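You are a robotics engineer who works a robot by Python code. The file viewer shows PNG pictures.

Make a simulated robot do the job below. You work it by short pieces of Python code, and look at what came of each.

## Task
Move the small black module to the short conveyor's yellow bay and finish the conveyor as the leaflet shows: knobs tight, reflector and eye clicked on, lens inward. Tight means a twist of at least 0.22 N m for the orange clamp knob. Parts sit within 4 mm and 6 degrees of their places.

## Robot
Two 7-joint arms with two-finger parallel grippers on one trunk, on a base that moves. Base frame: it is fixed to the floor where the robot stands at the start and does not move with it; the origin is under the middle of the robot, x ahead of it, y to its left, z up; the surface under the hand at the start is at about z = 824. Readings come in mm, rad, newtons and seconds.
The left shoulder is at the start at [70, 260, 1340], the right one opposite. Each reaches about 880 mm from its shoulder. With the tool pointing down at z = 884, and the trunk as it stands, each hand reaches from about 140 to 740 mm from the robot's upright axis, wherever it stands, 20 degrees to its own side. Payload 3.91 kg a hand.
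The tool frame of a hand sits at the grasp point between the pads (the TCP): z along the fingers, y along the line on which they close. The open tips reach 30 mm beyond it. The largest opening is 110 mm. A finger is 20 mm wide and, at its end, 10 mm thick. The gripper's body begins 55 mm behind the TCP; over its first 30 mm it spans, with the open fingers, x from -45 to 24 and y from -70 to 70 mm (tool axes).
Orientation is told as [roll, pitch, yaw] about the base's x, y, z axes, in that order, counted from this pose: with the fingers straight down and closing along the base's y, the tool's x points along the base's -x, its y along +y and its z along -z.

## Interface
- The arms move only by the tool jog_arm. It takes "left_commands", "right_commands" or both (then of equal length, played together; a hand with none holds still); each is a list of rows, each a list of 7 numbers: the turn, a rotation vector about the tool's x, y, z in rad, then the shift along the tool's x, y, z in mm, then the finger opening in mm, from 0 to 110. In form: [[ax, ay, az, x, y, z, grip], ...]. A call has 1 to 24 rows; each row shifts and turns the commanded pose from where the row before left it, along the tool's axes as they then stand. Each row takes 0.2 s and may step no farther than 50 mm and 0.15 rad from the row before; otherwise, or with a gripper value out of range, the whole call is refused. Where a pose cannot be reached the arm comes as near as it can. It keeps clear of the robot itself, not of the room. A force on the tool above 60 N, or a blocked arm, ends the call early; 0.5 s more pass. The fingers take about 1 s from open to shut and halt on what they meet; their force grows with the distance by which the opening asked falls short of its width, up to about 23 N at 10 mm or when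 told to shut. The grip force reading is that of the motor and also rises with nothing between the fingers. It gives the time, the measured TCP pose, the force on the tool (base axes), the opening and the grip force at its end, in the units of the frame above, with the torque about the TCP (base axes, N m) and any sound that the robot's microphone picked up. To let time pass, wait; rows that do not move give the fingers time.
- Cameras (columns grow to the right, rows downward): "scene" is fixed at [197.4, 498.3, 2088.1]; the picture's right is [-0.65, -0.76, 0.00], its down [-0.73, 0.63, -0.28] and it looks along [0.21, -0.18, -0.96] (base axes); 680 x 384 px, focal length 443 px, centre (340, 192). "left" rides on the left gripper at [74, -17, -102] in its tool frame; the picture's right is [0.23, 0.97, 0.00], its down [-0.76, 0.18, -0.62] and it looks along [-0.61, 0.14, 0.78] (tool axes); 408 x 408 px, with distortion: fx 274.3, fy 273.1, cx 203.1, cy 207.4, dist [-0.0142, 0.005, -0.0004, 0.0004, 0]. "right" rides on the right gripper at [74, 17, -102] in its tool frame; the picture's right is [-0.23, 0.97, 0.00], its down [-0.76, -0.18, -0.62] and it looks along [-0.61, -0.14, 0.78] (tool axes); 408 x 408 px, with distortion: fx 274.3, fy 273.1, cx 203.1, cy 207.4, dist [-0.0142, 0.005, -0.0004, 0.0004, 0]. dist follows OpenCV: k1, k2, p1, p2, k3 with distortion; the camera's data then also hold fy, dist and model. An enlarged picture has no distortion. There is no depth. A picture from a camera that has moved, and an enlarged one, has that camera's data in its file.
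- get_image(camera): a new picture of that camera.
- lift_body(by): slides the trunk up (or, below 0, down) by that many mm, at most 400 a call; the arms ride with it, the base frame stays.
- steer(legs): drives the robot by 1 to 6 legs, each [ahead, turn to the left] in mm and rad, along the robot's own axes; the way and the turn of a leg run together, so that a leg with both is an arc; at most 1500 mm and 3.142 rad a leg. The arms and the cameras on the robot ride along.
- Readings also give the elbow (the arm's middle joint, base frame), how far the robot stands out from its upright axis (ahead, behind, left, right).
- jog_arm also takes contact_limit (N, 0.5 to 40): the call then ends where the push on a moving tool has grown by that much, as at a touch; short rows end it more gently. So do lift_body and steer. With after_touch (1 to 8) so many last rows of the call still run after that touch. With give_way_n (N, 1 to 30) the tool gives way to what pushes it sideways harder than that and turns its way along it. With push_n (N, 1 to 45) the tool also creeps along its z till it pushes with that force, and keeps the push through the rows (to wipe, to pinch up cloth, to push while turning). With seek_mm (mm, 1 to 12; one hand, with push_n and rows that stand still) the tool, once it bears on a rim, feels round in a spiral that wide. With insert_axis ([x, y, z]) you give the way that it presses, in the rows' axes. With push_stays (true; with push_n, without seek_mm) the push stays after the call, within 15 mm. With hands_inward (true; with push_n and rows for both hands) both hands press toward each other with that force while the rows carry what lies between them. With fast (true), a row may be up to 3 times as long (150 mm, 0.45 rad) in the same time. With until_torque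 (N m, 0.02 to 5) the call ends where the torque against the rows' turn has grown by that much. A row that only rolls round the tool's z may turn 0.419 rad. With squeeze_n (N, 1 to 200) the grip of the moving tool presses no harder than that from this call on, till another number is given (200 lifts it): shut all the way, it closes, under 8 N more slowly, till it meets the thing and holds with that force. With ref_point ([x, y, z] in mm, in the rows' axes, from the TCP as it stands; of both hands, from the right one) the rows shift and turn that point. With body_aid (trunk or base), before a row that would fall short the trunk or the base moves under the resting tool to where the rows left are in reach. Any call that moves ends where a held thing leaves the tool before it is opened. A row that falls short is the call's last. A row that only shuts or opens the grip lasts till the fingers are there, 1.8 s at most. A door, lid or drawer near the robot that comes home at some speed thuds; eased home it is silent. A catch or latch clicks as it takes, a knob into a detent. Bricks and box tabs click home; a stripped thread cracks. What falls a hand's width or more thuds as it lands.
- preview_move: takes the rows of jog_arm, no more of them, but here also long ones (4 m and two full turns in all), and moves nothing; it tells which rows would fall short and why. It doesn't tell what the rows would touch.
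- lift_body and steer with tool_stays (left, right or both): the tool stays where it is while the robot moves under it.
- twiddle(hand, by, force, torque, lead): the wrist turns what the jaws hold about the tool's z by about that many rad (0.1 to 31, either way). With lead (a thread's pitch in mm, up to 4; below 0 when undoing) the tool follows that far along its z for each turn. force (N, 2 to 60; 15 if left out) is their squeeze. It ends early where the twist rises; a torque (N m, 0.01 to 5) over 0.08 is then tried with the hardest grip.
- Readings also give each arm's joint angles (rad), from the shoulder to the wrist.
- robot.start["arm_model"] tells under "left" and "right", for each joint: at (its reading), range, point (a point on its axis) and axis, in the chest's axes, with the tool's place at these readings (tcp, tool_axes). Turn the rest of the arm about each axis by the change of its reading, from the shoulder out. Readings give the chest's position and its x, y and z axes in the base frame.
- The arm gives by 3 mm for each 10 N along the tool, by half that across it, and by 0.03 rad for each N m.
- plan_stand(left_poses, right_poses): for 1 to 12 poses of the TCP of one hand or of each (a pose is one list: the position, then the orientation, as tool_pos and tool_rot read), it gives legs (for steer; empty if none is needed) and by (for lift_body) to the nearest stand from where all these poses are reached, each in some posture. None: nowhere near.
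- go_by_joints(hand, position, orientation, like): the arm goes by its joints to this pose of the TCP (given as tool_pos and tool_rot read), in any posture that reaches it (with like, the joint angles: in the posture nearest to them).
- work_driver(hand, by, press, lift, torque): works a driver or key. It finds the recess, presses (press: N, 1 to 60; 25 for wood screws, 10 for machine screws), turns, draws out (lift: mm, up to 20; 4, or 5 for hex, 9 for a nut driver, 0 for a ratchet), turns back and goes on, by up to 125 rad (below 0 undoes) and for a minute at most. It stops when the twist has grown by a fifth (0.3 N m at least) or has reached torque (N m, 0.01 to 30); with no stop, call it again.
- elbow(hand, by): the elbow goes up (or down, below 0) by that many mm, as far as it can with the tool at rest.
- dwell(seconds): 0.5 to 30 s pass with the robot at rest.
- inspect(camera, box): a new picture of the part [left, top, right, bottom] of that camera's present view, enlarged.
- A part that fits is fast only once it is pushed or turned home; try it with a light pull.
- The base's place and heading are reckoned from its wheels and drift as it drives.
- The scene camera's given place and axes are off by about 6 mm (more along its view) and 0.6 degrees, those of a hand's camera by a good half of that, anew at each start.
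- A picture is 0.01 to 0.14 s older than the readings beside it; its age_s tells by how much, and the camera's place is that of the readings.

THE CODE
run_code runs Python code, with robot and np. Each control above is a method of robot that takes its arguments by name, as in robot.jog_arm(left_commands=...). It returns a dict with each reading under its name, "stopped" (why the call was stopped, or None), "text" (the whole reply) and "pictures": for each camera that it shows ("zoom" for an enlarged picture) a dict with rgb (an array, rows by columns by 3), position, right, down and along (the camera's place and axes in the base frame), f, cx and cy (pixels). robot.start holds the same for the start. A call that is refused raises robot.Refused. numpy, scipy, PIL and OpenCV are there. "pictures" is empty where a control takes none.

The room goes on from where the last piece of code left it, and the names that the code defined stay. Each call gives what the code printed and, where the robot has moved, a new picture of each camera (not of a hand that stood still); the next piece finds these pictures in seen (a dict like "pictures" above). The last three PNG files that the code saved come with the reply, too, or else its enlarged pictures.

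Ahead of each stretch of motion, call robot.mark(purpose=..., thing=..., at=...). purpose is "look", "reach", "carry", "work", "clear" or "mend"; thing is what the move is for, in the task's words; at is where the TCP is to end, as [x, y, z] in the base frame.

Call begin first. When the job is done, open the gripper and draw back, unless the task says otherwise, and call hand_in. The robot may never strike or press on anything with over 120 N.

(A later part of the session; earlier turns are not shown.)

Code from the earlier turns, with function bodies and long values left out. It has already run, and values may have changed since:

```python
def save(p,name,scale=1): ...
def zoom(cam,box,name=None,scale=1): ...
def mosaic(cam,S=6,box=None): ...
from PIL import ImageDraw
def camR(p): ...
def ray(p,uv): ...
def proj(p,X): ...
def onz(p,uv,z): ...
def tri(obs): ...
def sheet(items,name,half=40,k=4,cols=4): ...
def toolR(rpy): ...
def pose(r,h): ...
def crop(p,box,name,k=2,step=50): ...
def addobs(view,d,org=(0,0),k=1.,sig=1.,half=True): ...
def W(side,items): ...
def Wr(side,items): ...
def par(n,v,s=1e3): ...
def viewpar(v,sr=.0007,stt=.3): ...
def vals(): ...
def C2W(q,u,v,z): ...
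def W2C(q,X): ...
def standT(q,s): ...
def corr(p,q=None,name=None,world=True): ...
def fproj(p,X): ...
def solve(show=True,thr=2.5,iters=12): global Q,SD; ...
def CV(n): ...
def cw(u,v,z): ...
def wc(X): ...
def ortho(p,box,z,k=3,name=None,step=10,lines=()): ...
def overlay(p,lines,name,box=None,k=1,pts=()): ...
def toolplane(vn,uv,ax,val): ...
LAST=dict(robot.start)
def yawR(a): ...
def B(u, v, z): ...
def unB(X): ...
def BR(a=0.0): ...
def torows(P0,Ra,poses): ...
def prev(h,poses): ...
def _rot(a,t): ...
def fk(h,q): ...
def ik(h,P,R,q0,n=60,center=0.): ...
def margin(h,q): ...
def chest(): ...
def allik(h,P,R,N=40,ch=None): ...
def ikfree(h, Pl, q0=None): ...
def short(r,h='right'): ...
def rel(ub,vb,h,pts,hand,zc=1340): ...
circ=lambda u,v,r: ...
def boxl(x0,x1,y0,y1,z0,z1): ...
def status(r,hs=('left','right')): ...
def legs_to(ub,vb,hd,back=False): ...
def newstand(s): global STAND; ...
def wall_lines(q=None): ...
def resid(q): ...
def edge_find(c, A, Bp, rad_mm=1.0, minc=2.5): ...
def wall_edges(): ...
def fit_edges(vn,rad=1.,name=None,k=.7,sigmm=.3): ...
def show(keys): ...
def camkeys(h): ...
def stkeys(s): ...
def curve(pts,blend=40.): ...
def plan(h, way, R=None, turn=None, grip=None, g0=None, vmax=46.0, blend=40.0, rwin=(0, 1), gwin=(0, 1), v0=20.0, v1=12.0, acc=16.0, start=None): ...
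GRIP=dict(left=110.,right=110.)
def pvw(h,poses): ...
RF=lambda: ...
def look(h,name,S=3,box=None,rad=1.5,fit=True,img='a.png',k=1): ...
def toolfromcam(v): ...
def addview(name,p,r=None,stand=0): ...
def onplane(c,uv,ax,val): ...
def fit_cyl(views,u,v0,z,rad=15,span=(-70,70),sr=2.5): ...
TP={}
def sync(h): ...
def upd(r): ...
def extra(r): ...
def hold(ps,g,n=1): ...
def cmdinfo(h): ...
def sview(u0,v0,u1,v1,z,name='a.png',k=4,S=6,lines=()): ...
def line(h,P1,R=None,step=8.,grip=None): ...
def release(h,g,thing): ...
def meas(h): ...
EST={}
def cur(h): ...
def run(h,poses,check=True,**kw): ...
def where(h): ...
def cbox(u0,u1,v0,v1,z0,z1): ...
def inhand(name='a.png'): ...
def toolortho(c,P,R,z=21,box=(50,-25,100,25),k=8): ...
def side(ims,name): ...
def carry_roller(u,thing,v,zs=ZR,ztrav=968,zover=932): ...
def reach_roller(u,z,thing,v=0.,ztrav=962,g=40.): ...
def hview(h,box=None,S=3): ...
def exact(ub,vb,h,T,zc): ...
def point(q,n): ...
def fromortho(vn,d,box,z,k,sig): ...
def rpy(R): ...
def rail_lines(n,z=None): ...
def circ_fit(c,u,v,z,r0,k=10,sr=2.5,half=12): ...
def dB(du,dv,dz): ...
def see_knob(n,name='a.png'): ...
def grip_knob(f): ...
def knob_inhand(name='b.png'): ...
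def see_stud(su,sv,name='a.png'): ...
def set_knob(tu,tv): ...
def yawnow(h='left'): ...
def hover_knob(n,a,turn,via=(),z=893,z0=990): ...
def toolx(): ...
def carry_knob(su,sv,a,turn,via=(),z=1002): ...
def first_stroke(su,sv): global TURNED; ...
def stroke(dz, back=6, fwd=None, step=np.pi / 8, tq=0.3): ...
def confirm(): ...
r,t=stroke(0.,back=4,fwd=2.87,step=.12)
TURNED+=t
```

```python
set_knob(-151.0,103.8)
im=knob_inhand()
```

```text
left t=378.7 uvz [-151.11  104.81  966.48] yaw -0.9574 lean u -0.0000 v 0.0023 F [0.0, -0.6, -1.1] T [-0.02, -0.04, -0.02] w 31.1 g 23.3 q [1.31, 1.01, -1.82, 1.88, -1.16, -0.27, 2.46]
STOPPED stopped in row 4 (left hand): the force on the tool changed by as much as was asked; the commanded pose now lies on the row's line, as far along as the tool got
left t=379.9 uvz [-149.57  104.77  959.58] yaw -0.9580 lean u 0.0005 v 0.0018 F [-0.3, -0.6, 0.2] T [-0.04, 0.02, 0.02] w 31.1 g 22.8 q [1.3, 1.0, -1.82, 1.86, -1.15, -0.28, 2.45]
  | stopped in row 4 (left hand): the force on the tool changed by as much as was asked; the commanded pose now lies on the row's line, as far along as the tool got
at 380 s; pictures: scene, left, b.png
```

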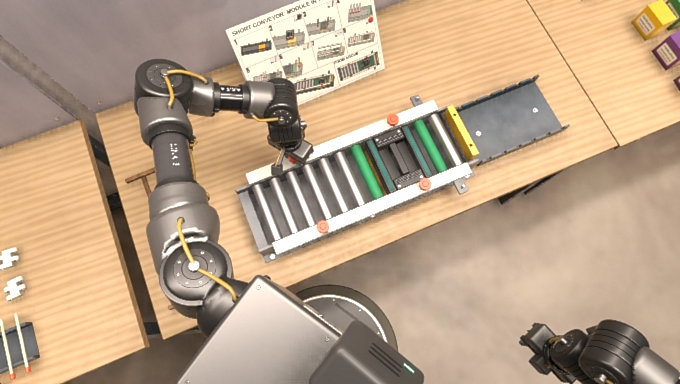

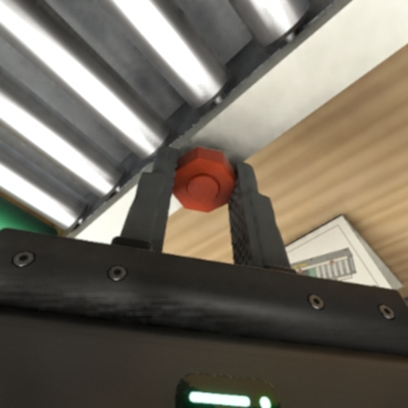

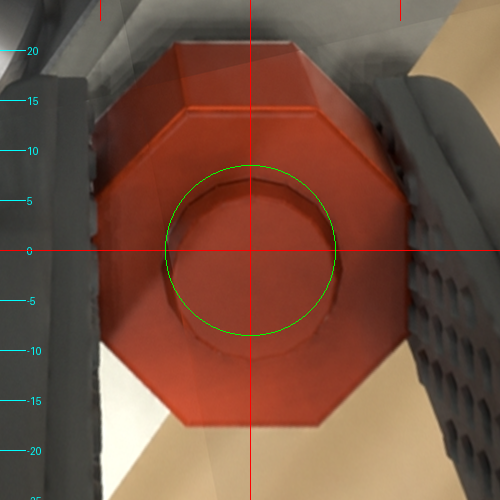

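```python
P,R=meas('left'); d=R.T@dB(-1.2,-.8,0)
r=upd(robot.jog_arm(left_commands=[[0,0,0,float(d[0]),float(d[1]),0,18]]+[[0,0,0,0,0,0,18]]*3,push_n=3)); EST.clear(); where('left'); extra(r)
```

```text
left t=381.0 uvz [-150.91  103.5   956.31] yaw -0.9575 lean u 0.0005 v 0.0031 F [2.0, -1.3, -0.3] T [-0.08, -0.03, -0.02] w 31.1 g 23.1 q [1.29, 1.0, -1.82, 1.86, -1.14, -0.29, 2.45]
  | left_mean force: [0.75, -0.49, -0.03]
  | right_mean force: [-0.09, 0.12, -0.23]
at 381 s; pictures: scene, left
```

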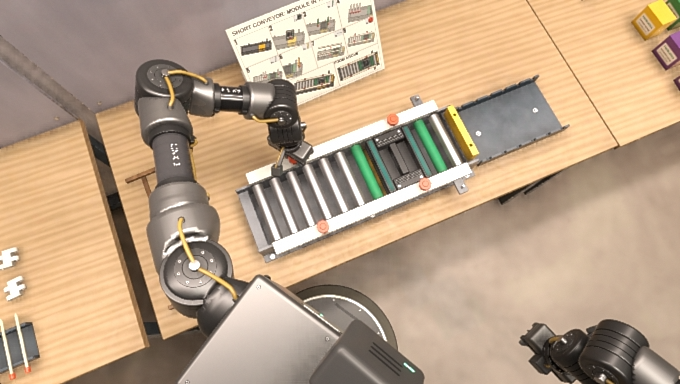

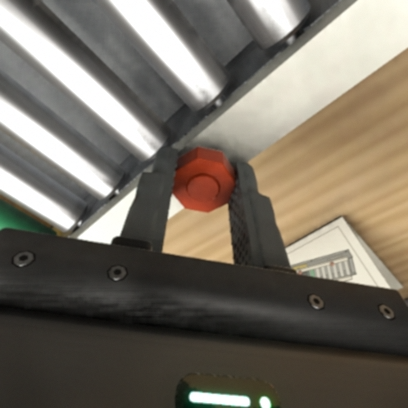

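```python
a0=yawnow(); y1=first_stroke(-150,104); TURNED=(a0-yawnow())%(2*np.pi); print(TURNED)
for i,dz in enumerate((-.8,.6,.8,.8)):
    r,t=stroke(dz,step=np.pi/8 if i<3 else .3); TURNED+=t
    if r['stopped'] or abs(r['left_gripper_width']-30.8)>1.5: break
print(TURNED); im=knob_inhand()
```

```text
left t=384.2 uvz [-150.16  103.71  954.92] yaw 0.1180 lean u 0.0021 v 0.0006 F [1.9, -2.7, 2.7] T [0.02, -0.08, 0.03] w 31.1 g 23.0 q [1.45, 0.97, -2.08, 1.87, -1.0, -0.24, -2.72]
sank 1.3897744279888684 turned 5.175
5.207714986766889
regrip w 31.1 [1.8, -1.0, -0.8] turned 4.71
left t=391.5 uvz [-150.25  103.35  952.93] yaw 0.1157 lean u 0.0019 v -0.0017 F [1.0, -0.8, 0.5] T [-0.21, 0.23, 0.0] w 31.1 g 22.6 q [1.45, 0.97, -2.08, 1.87, -1.0, -0.24, -2.72]
regrip w 31.1 [2.3, -0.5, 0.4] turned 4.72
left t=398.5 uvz [-149.5   102.77  952.56] yaw 0.1124 lean u 0.0022 v -0.0026 F [2.0, -2.9, -0.1] T [-0.01, 0.05, 0.03] w 31.1 g 22.6 q [1.44, 0.97, -2.07, 1.86, -1.0, -0.24, -2.73]
regrip w 31.1 [3.0, -1.0, 0.6] turned 4.72
left t=405.7 uvz [-150.04  103.12  952.07] yaw 0.1129 lean u -0.0007 v -0.0002 F [-1.0, -1.6, 0.1] T [0.02, -0.02, 0.03] w 31.1 g 23.0 q [1.44, 0.96, -2.08, 1.87, -1.0, -0.24, -2.73]
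regrip w 31.1 [1.5, 0.1, 0.9] turned 4.71
left t=413.5 uvz [-149.92  102.3   951.48] yaw 0.1161 lean u -0.0006 v -0.0028 F [-0.6, -1.8, -0.1] T [0.14, 0.19, 0.05] w 31.1 g 22.9 q [1.43, 0.96, -2.07, 1.86, -0.99, -0.24, -2.73]
24.06196288680269
at 414 s; pictures: scene, left, b.png
```

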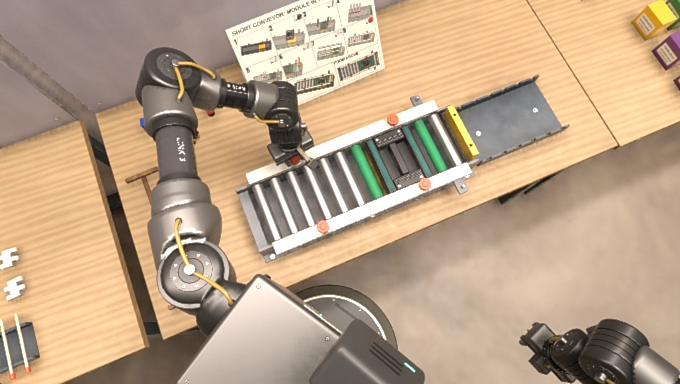

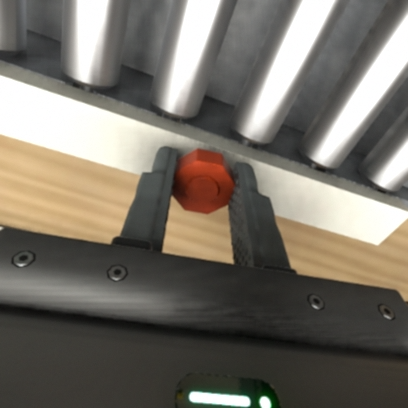

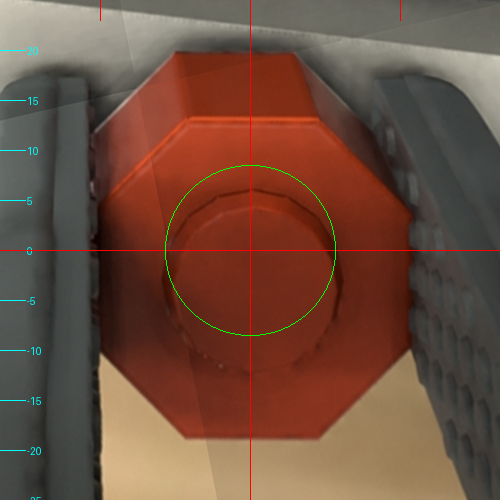

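```python
r,t=stroke(0.,back=4,fwd=2.87,step=.12); TURNED+=t; print(TURNED)
if r['stopped']: confirm()
x,y,a=LAST['robot x, y, heading']; print(unB([x,y,0]),np.degrees(a+Q['st2r']-Q['psi']-np.pi/2))
ortho(CV('S0'),[-560,360,-480,450],875,8,'a.png',step=5)
ortho(CV('S0'),[-370,330,-290,420],875,8,'b.png',step=5)
```

```text
regrip w 31.1 [-0.8, -1.4, -0.7] turned 1.68
left t=420.3 uvz [-150.75  104.67  951.89] yaw 1.5824 lean u 0.0020 v 0.0014 F [2.3, 0.5, 0.7] T [-0.22, -0.03, -0.14] w 31.1 g 22.9 q [1.36, 0.99, -1.95, 1.86, -1.07, -0.26, -1.28]
  | stopped in row 15 (left hand): the torque grew by the amount asked; the commanded pose is now the measured one
25.73894055838543
0 turned 0.0159 [0.02, 0.21, 0.27] [0.5, -0.1, -0.7] 31.1 421.2
1 turned 0.0249 [0.02, 0.19, 0.34] [0.9, -1.5, 0.8] 31.1 422.0
[-301.22 -451.83    0.03] -58.44655664195836
at 422 s; pictures: scene, left, a.png, b.png
```

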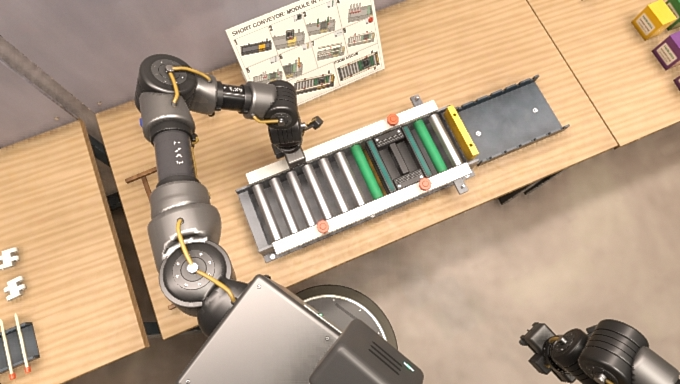

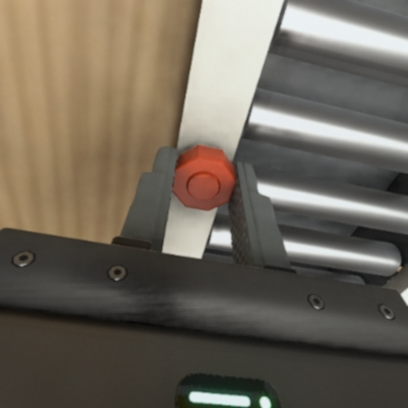

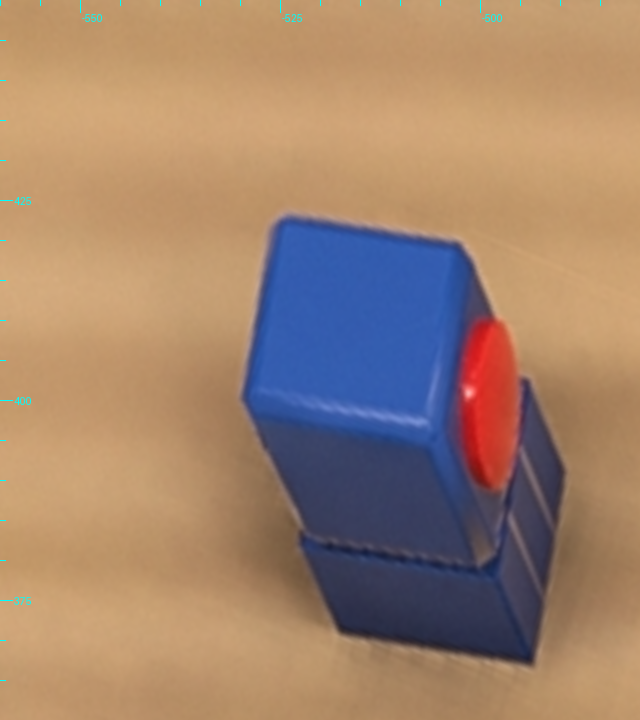

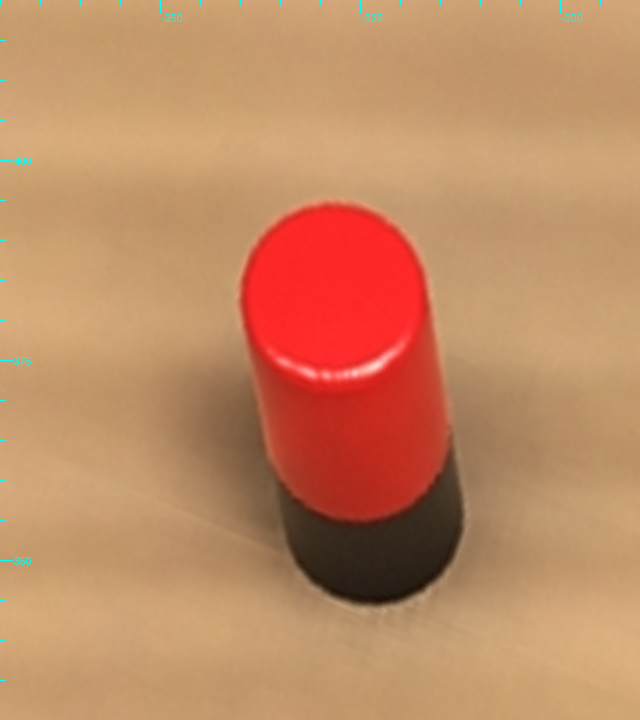

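```python
T6=[(-329.4,387.8,872),(-517.7,414.4,872),(-517.7,414.4,980),(250,146,950),(250,146,1010),(250,-146,950),(250,-146,1010)]
hd=np.radians(-58.45)
for d in (0,100,130,160):
    for zc in (1390,1350):
        m,y=exact(-301.2-np.sin(hd)*d,-451.8+np.cos(hd)*d,-58.45,T6,zc); print(d,zc,m,y.round())
c=CV('R0')
print('post foot',onplane(c,np.array([900,850])+np.array([661,617])/2,1,146-4.2),[onplane(c,np.array([900,850])+np.array(uv)/2,2,897.) for uv in [(635,617),(688,618),(567,711),(733,720)]])
```

```text
0 1390 [ 0.41 -0.39  0.4  -1.57 -1.37 -0.2  -0.04] [-146. -170. -123.  163.  168.  140.  136.]
0 1350 [ 0.56  0.27  0.41 -1.42 -1.31 -0.09  0.  ] [-135. -153. -113.  167.  160.  137.  142.]
100 1390 [0.71 0.4  0.69 0.04 0.28 0.22 0.24] [-138. -146. -121.  166.  172.  140.  132.]
100 1350 [0.61 0.62 0.48 0.22 0.33 0.23 0.25] [-138. -134. -113.  171.  171.  134.  128.]
130 1390 [0.77 0.49 0.75 0.37 0.32 0.25 0.26] [-140. -146. -125.  175.  169.  133.  125.]
130 1350 [0.67 0.7  0.59 0.33 0.31 0.26 0.27] [-139. -138. -117.  171.  165.  128.  122.]
160 1390 [0.84 0.54 0.67 0.35 0.33 0.27 0.27] [-141. -148. -130.  169.  162.  126.  119.]
160 1350 [0.74 0.75 0.69 0.33 0.32 0.27 0.28] [-140. -144. -119.  164.  159.  121.  116.]
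post foot [250.04 141.8  901.14] [array([253.57, 145.08, 897.  ]), array([245.69, 144.56, 897.  ]), array([262.27, 163.48, 897.  ]), array([236.92, 162.96, 897.  ])]
at 422 s; pictures: none, as the robot has not moved
```

```python
GRIP['left']=18.
release('left',44,'orange clamp knob')
EST.clear(); x=unB(cur('left')[0]); RP=(-329.4,387.8); ZF=872.
robot.mark(purpose='reach',thing='reflector',at=B(*RP,ZF).tolist())
ps=plan('left',[B(x[0],x[1],1000),B(*RP,975),B(*RP,922)],R=BR(np.radians(150)),turn=np.radians(60),grip=40,blend=32,v0=14,v1=7,acc=12,rwin=(.1,.85))
r=run('left',ps); where('left'); extra(r)
Hv=hview('left',[110,30,290,250],4); c=corr(Hv)
f,im=circ_fit(c,*RP,867,11.,sr=2.,half=30,k=10); im.save('a.png'); print(f)
```

```text
| left_mean force: [0.05, -0.06, -1.05]
  | right_mean force: [0.15, 0.28, 0.23]
left t=426.1 uvz [-328.82  388.92  922.44] yaw 2.6132 lean u 0.0045 v 0.0018 F [0.7, 0.3, 0.7] T [0.02, 0.04, 0.0] w 40.6 g 0.1 q [1.18, 1.05, -1.97, 0.63, -0.92, 0.44, -1.31]
[-329.68  387.7    11.77    0.08]
at 426 s; pictures: scene, left, a.png
```

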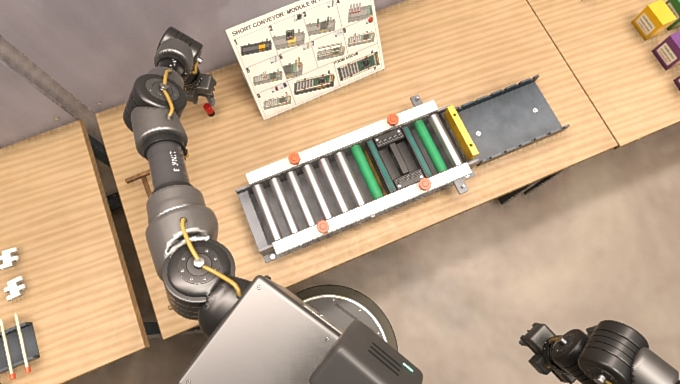

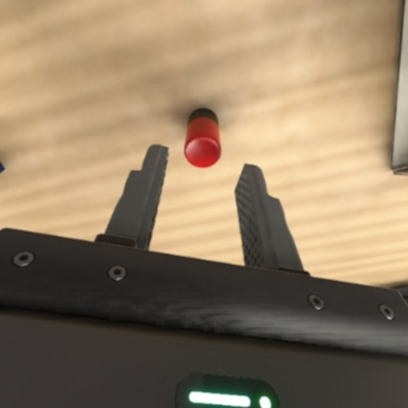

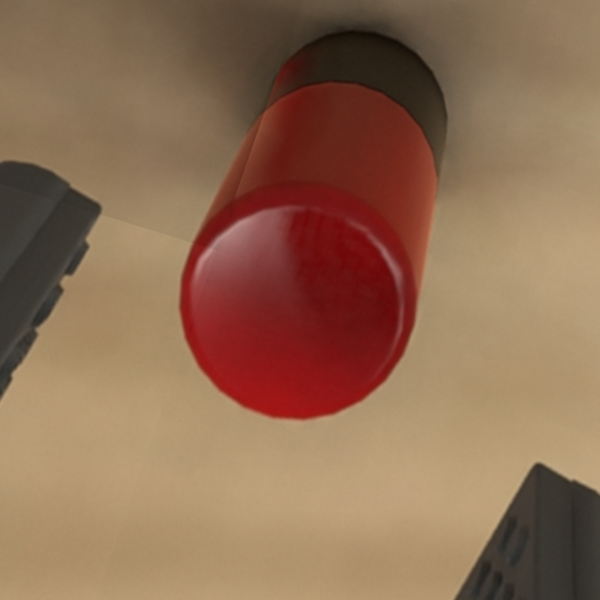

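```python
y=unB(meas('left')[0]); P,R=cur('left'); T=P+dB(-329.6-y[0],388.0-y[1],ZF-y[2])
ps=plan('left',[T+[0,0,25],T],R=BR(np.radians(150)),v0=12,v1=6)
r=run('left',hold(ps,8)); where('left'); extra(r)
def part_inhand(z,name='b.png'):
    Hv=hview('left',[130,110,290,265],4); c=corr(Hv,Q,None,False); P,R=Hv['tool']
    im=toolortho(c,P,R,z=z,box=(-20,-25,40,25),k=10); d=ImageDraw.Draw(im); d.line([250,0,250,600],fill='red'); d.line([0,400,500,400],fill='red'); im.save(name); return im
im=part_inhand(unB(meas('left')[0])[2]-866)
```

```text
left t=427.8 uvz [-329.08  387.65  872.  ] yaw 2.6130 lean u 0.0035 v 0.0003 F [-0.5, 0.5, 0.2] T [-0.03, 0.02, -0.02] w 22.7 g 22.9 q [1.01, 0.88, -2.08, 0.34, -0.75, 0.66, -1.23]
at 428 s; pictures: scene, left, b.png
```

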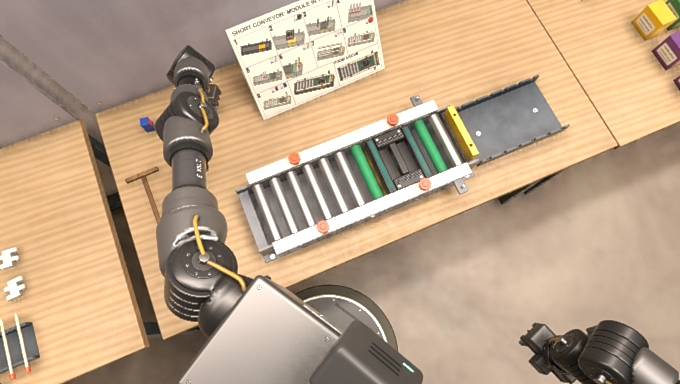

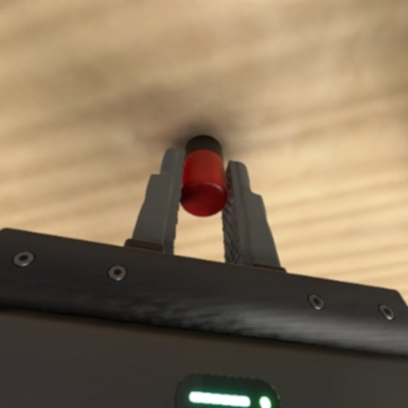

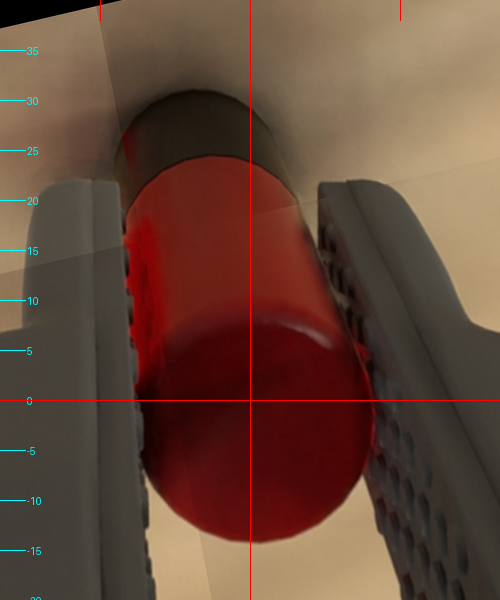

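```python
x=unB(cur('left')[0]); DD=135.
robot.mark(purpose='carry',thing='reflector to the near post',at=B(250,-146,954).tolist())
Tp=(250+np.sin(hd)*DD,-146-np.cos(hd)*DD,1028)
ps=plan('left',[B(x[0],x[1],1005),B(*Tp)],R=BR(np.radians(180)),blend=60,v0=12,v1=10,acc=12,rwin=(.2,.9))
r=run('left',ps); where('left'); extra(r)
if not r['stopped']:
    r=upd(robot.steer(legs=[[DD,0.]])); EST.clear(); extra(r); newstand(3); where('left'); print(r['robot x, y, heading'])
    ML4=mosaic('left',S=4,box=[0,0,408,272]); addview('L4',ML4,LAST,3); viewpar('L4'); Q.update(vals())
    overlay(CV('L4'),wall_lines(),'a.png',k=.9,pts=[point(Q,n) for n in ['postN','boltR']]+[cw(150,-104,938.7)])
```

```text
left t=432.8 uvz [ 134.56 -217.1  1027.12] yaw 3.1343 lean u 0.0034 v -0.0029 F [-0.8, 0.1, 0.2] T [0.0, -0.02, 0.0] w 22.7 g 23.4 q [1.54, -0.1, -1.92, 1.39, -1.22, 0.03, 0.95]
left t=434.7 uvz [ 248.9  -146.52 1026.93] yaw 3.1367 lean u -0.0007 v -0.0004 F [-1.1, 0.2, 0.0] T [-0.03, -0.02, -0.03] w 22.7 g 22.3 q [1.54, -0.11, -1.92, 1.38, -1.23, 0.04, 0.94]
[159.8, 502.1, -1.33]
at 435 s; pictures: scene, right, left, a.png
```

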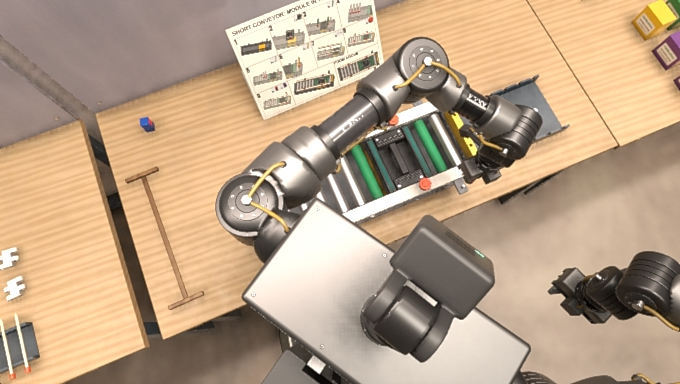

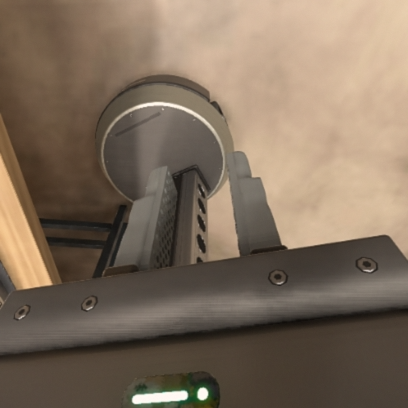

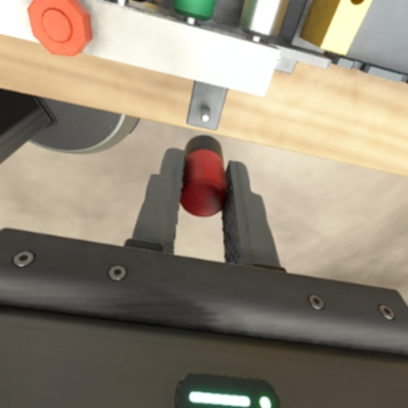

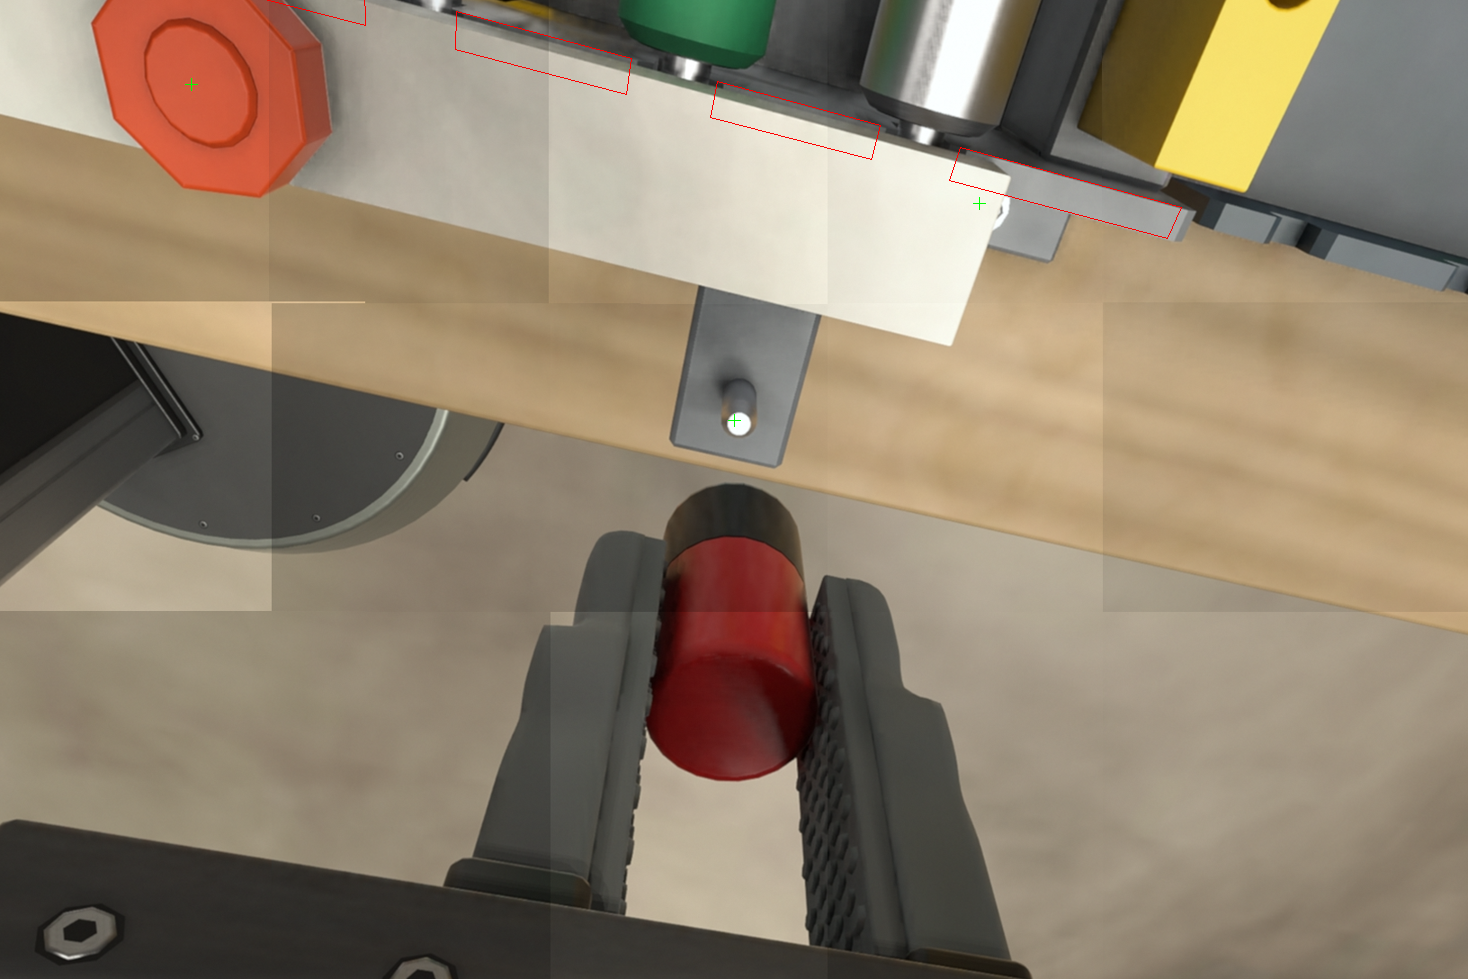

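```python
_point2=point
def point(q,n):
    if n[:3]=='cap': return C2W(q,q['us'+n[4]],(1 if n[3]=='F' else -1)*q['vs'],q['zcap'])
    return _point2(q,n)
par('zcap',938.7,1.); Q.update(vals())
addobs('L4',dict(postN=(739,424),capNR=(198.5,82),wNi_ER=(1187,210),wNo_ER=(1173,240)),k=.9,sig=1.5)
solve(False,thr=5); show(stkeys(3)+['zpo','upo','vpoN','vpoF','zcap'])
Hv=hview('left',[170,80,240,150],6); f,im=circ_fit(corr(Hv),250,-146,Q['zpo'],2.7,sr=1.,half=12,k=15); im.save('a.png'); print('post',f)
y=where('left'); P,R=cur('left'); tu,tv=f[0],f[1]-.3
T=P+dB(tu-y[0],tv-y[1],977-y[2])
r=run('left',plan('left',[T+[0,0,20],T],R=RF(),v0=12,v1=6)); y=where('left'); extra(r)
M=sview(215,-185,300,-110,Q['zpo'],'c.png',k=8,S=6,lines=[[(250,-185),(250,-110)],[(215,-146),(300,-146)]])
```

```text
its 2 rms 0.5166511770632335
st3x=-10.384~1.3; st3y=-0.04026~0.78; st3z=-0.051161~0.36; st3r=-0.0050572~0.0021; st3a=1.7377e-05~0.00048; st3b=-5.2959e-06~0.0005; zpo=918.57~0.69; upo=249.96~0.14; vpoN=-145.88~0.14; vpoF=146.11~0.19; zcap=938.47~0.8
post [ 248.8  -145.95    2.51    0.01]
left t=434.7 uvz [ 247.9  -146.6  1026.87] yaw 3.1409 lean u -0.0007 v -0.0004 F [-1.1, 0.2, 0.0] T [-0.03, -0.02, -0.03] w 22.7 g 22.3 q [1.54, -0.11, -1.92, 1.38, -1.23, 0.04, 0.94]
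left t=435.8 uvz [ 248.87 -145.92  976.8 ] yaw 3.1395 lean u -0.0006 v 0.0006 F [0.0, 0.4, 0.4] T [0.0, -0.02, 0.01] w 22.7 g 23.1 q [1.45, -0.13, -1.97, 1.28, -1.17, -0.01, 0.88]
at 436 s; pictures: scene, left, a.png, c.png
```

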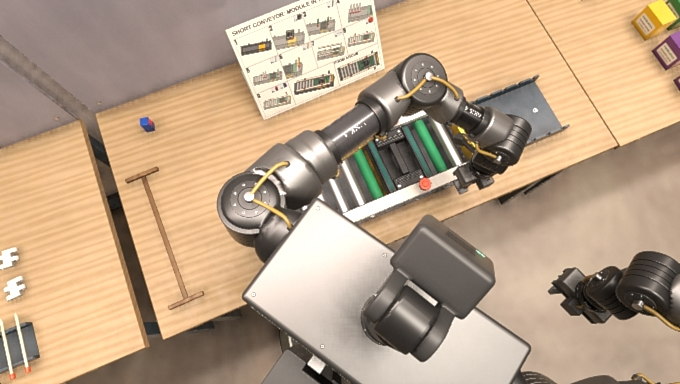

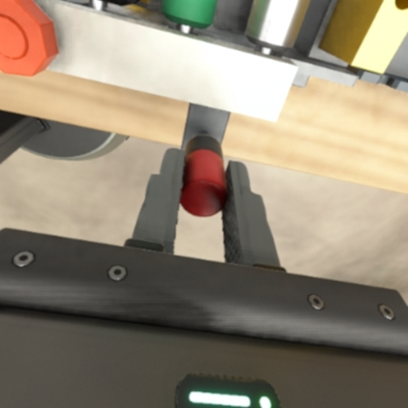

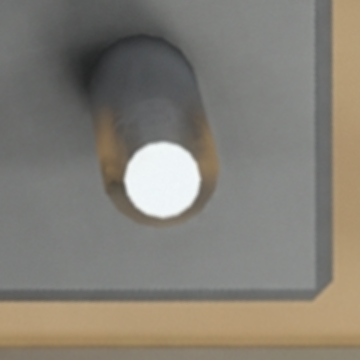

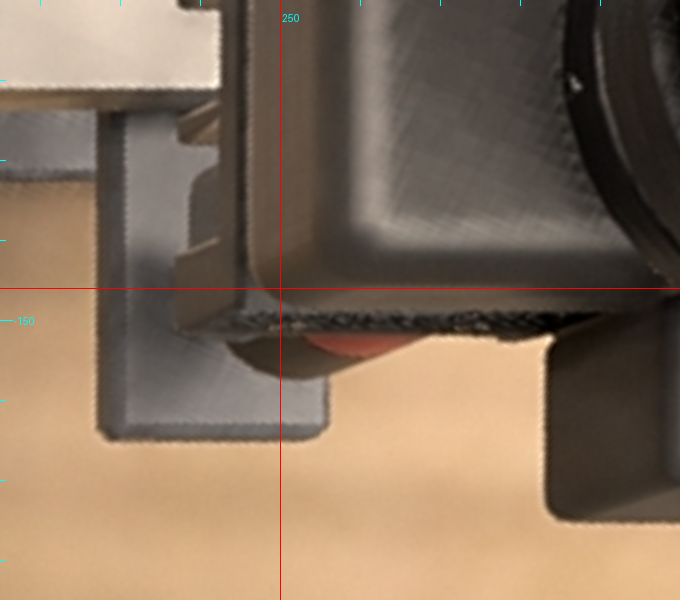

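```python
robot.mark(purpose='work',thing='click the reflector onto its post',at=B(249,-146,954).tolist())
P,R=cur('left'); y=unB(meas('left')[0])
r=run('left',[(P+dB(0,0,z-y[2]),R,GRIP['left']) for z in (973,969,964,959,955,951)],contact_limit=5); where('left'); extra(r)
```

```text
STOPPED stopped in row 6 (left hand): the force on the tool changed by as much as was asked; the commanded pose now lies on the row's line, as far along as the tool got
left t=437.8 uvz [ 247.76 -145.55  954.34] yaw -3.1412 lean u 0.0005 v 0.0011 F [1.4, -0.2, 0.2] T [-0.02, -0.07, 0.0] w 22.7 g 23.2 q [1.41, -0.14, -2.0, 1.23, -1.14, -0.02, 0.85]
  | heard: snap
  | stopped in row 6 (left hand): the force on the tool changed by as much as was asked; the commanded pose now lies on the row's line, as far along as the tool got
at 438 s; pictures: scene, left
```

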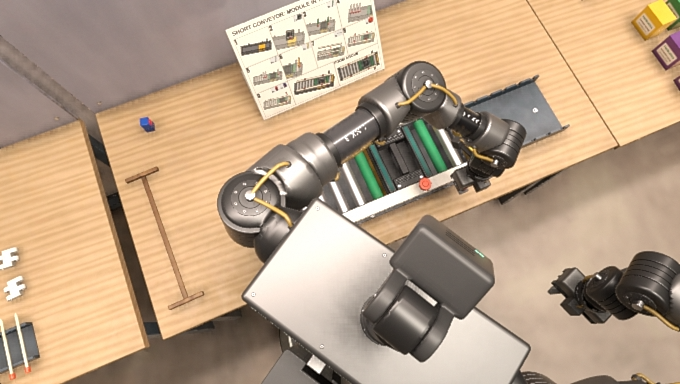

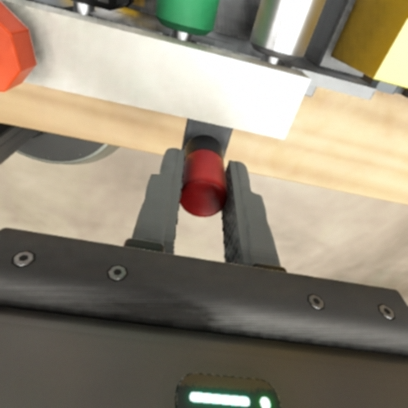

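```python
def zrow(d,n=2):
    g=GRIP['left']; r=upd(robot.jog_arm(left_commands=[[0,0,0,0,0,d,g]]+[[0,0,0,0,0,0,g]]*n)); EST.clear(); y=where('left'); extra(r); return r,y
r,y=zrow(3.)
r,y=zrow(-4.6)
```

```text
left t=438.4 uvz [ 247.76 -145.65  954.35] yaw -3.1416 lean u 0.0005 v 0.0022 F [3.3, -0.1, 6.6] T [-0.03, -0.08, -0.01] w 22.7 g 22.4 q [1.41, -0.14, -2.0, 1.23, -1.14, -0.02, 0.85]
  | left_mean force: [2.63, -0.56, 5.62]
  | right_mean force: [0.0, 0.24, -0.43]
left t=439.1 uvz [ 247.74 -145.63  954.37] yaw -3.1416 lean u 0.0005 v 0.0019 F [1.5, -0.1, -5.4] T [-0.09, -0.09, -0.02] w 22.7 g 23.0 q [1.41, -0.14, -2.0, 1.23, -1.14, -0.03, 0.85]
  | left_mean force: [1.56, -0.07, -4.01]
  | right_mean force: [-0.35, -0.2, 0.35]
at 439 s; pictures: scene
```

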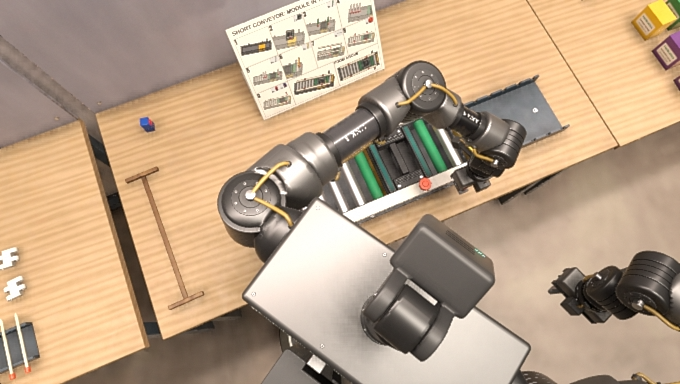

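```python
release('left',38,'reflector')
EST.clear(); TP.clear(); x=unB(cur('left')[0]); EP=(-517.7,414.4); EA=260.7
robot.mark(purpose='reach',thing='eye',at=B(*EP,ZF).tolist())
ps=plan('left',[B(x[0],x[1],1012),B(-200,160,1005),B(*EP,975),B(*EP,922)],R=BR(np.radians(EA)),turn=np.radians(80),grip=42,blend=32,v0=14,v1=7,acc=14,vmax=48,rwin=(.1,.88),gwin=(.2,.6))
print(len(ps)); r=run('left',ps); where('left'); extra(r)
Hv=hview('left',[110,30,290,250],4); c=corr(Hv)
ortho(c,[EP[0]-45,EP[1]-30,EP[0]+30,EP[1]+30],869,10,'a.png',step=5,lines=[[(EP[0]-45,EP[1]),(EP[0]+30,EP[1])],[(EP[0],EP[1]-30),(EP[0],EP[1]+30)]]); print(wc(c['position']))
```

```text
| left_mean force: [0.56, 0.1, 0.09]
  | right_mean force: [-0.22, -0.08, 0.02]
24
left t=445.6 uvz [-517.4   414.64  923.15] yaw -1.7305 lean u -0.0013 v -0.0001 F [0.8, 0.3, -0.8] T [0.0, 0.02, -0.02] w 41.9 g 0.1 q [0.79, 1.44, -2.26, 0.78, -0.14, 0.7, 0.85]
[-596.88  409.72 1026.8 ]
at 446 s; pictures: scene, left, a.png
```

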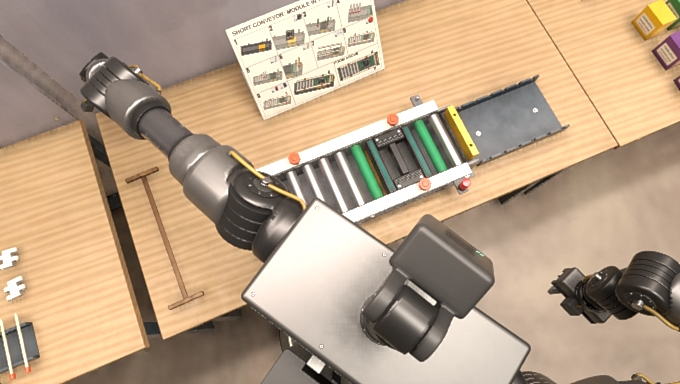

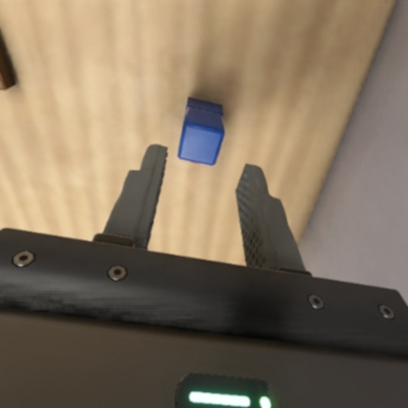

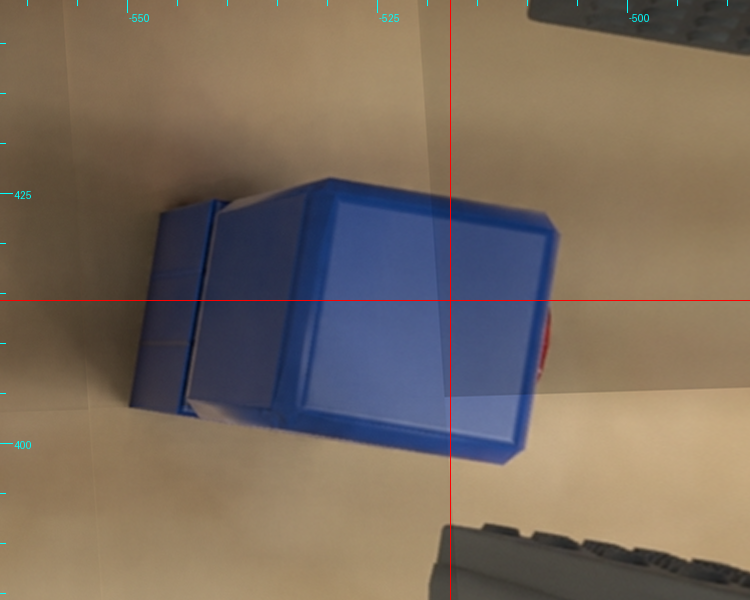

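```python
y=unB(meas('left')[0]); P,R=cur('left'); T=P+dB(-520.1-y[0],412.5-y[1],ZF-y[2])
ps=plan('left',[T+[0,0,28],T],R=BR(np.radians(260.85)),v0=12,v1=6)
r=run('left',hold(ps,8)); y=where('left'); extra(r)
im=part_inhand(y[2]-868)
```

```text
left t=447.3 uvz [-521.47  410.73  871.7 ] yaw -1.7290 lean u -0.0024 v -0.0004 F [-1.6, 0.3, -0.1] T [0.0, -0.01, 0.0] w 25.1 g 23.1 q [0.37, 1.26, -2.04, 0.48, 0.12, 0.79, 1.08]
at 447 s; pictures: scene, left, b.png
```

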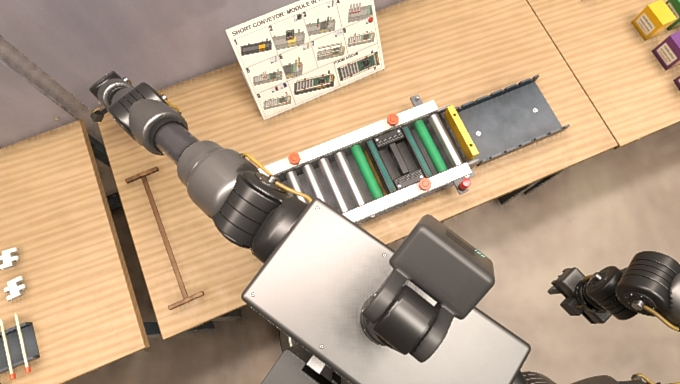

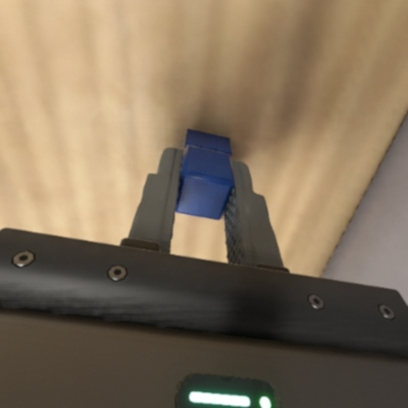

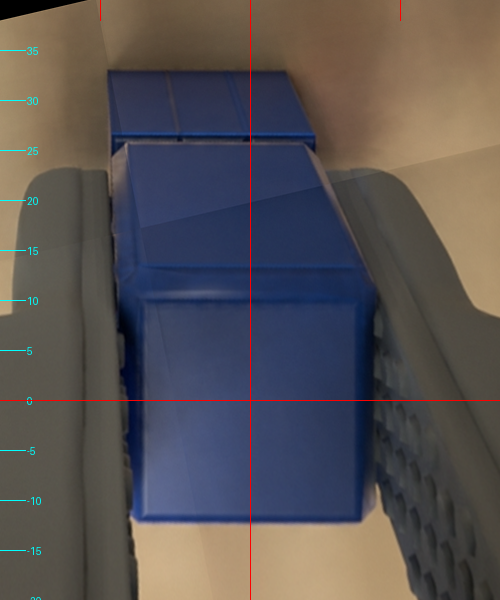

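```python
x=unB(cur('left')[0])
robot.mark(purpose='carry',thing='eye to the far post, lens inward',at=B(250,146,954).tolist())
ps=plan('left',[B(x[0],x[1],985),B(-230,235,1020),B(249,146,1028)],R=RF(),turn=np.radians(-81),blend=55,v0=10,v1=6,acc=12,rwin=(.15,.9))
print(len(ps)); r=run('left',ps); y=where('left'); extra(r)
Hv=hview('left',[165,70,245,160],6); c=corr(Hv)
ortho(c,[230,126,270,176],Q['zpo'],14,'a.png',step=2,lines=[[(250,126),(250,176)],[(230,146),(270,146)]]); print(wc(c['position']))
im=part_inhand(3.7)
```

```text
23
left t=452.5 uvz [ 249.59  147.1  1029.01] yaw -3.1381 lean u 0.0020 v -0.0011 F [0.2, -0.4, -0.4] T [0.0, 0.0, -0.01] w 25.1 g 22.5 q [1.53, 0.23, -1.97, 0.91, -1.22, 0.22, 0.17]
[ 231.56  224.86 1132.51]
at 452 s; pictures: scene, left, a.png, b.png
```

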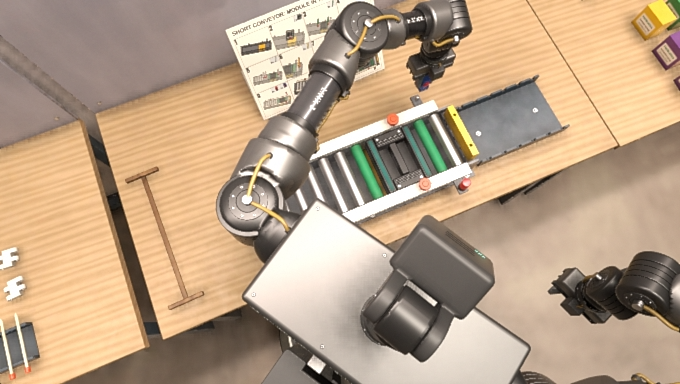

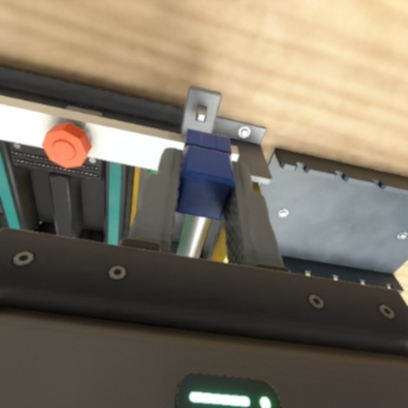

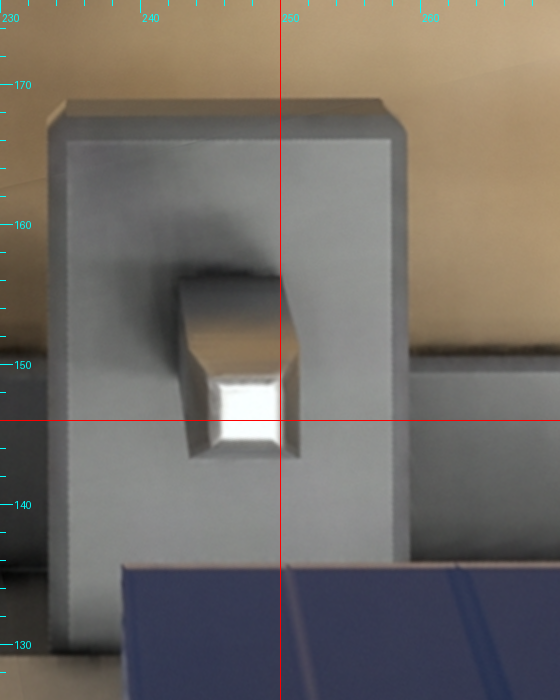

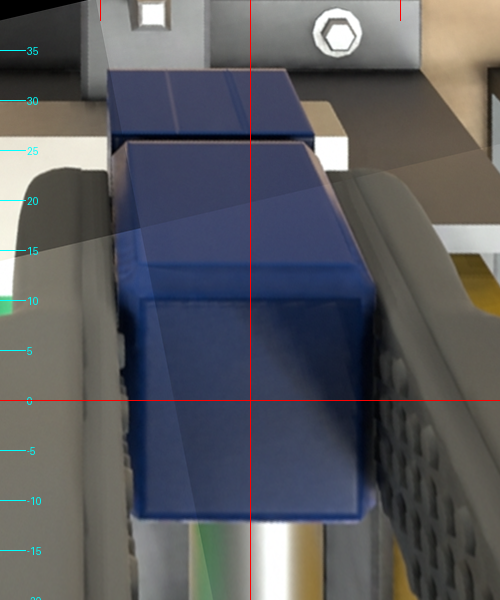

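```python
y=unB(meas('left')[0]); P,R=cur('left'); tu,tv=247.3,146.7
T=P+dB(tu-y[0],tv-y[1],977-y[2])
r=run('left',plan('left',[T+[0,0,20],T],R=RF(),v0=12,v1=6)); y=where('left'); extra(r)
M=sview(215,110,300,190,Q['zpo'],'a.png',k=8,S=6,lines=[[(250,110),(250,190)],[(215,146),(300,146)]])
```

```text
left t=453.4 uvz [247.78 146.14 976.89] yaw -3.1393 lean u 0.0022 v -0.0022 F [0.1, -0.1, -0.5] T [0.01, -0.01, -0.01] w 25.1 g 22.8 q [1.44, 0.2, -2.0, 0.8, -1.14, 0.21, 0.13]
at 453 s; pictures: scene, left, a.png
```

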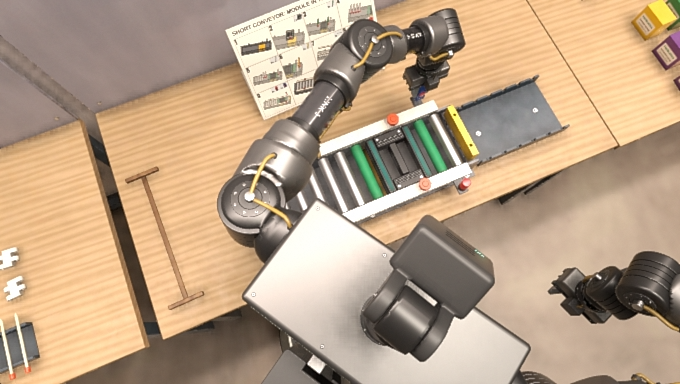

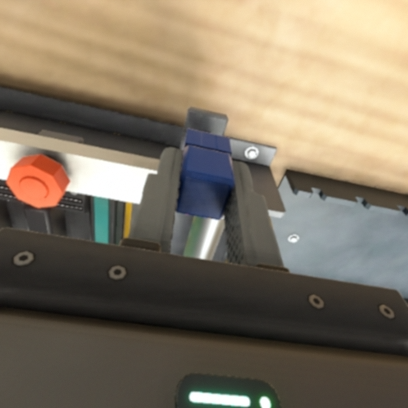

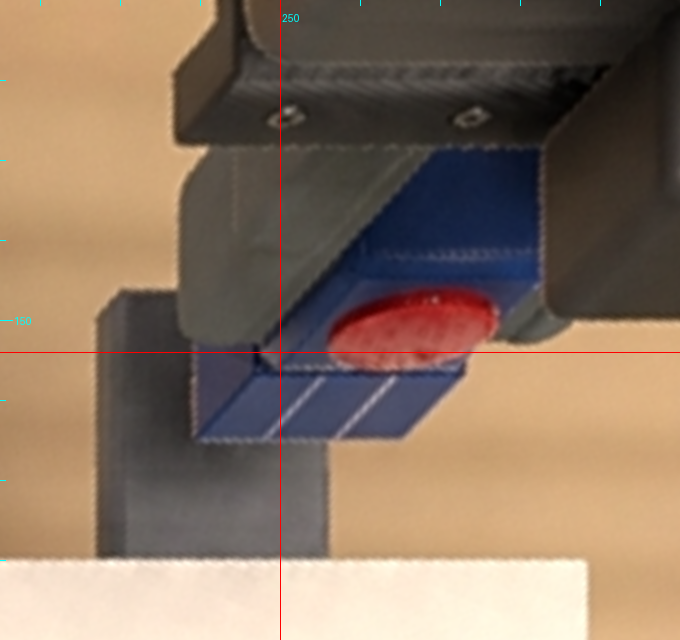

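```python
TP.clear(); y=where('left')
assert abs(y[2]-977)<2 and abs(LAST['left_gripper_width']-25.1)<1
robot.mark(purpose='work',thing='click the eye onto its post',at=B(247.5,146.2,954).tolist())
P,R=cur('left')
r=run('left',[(P+dB(-.3,0,z-y[2]),R,GRIP['left']) for z in (973,969,964,959,955,951)],contact_limit=5); where('left'); extra(r)
```

```text
left t=453.4 uvz [247.78 146.14 976.89] yaw -3.1393 lean u 0.0022 v -0.0022 F [0.1, -0.1, -0.5] T [0.01, -0.01, -0.01] w 25.1 g 22.8 q [1.44, 0.2, -2.0, 0.8, -1.14, 0.21, 0.13]
STOPPED stopped in row 6 (left hand): the force on the tool changed by as much as was asked; the commanded pose now lies on the row's line, as far along as the tool got
left t=455.7 uvz [247.56 146.64 953.79] yaw -3.1385 lean u 0.0010 v 0.0002 F [0.4, -0.4, 0.8] T [0.06, -0.07, 0.03] w 25.1 g 22.9 q [1.4, 0.16, -2.02, 0.72, -1.11, 0.23, 0.1]
  | heard: snap
  | stopped in row 6 (left hand): the force on the tool changed by as much as was asked; the commanded pose now lies on the row's line, as far along as the tool got
at 456 s; pictures: scene, left
```

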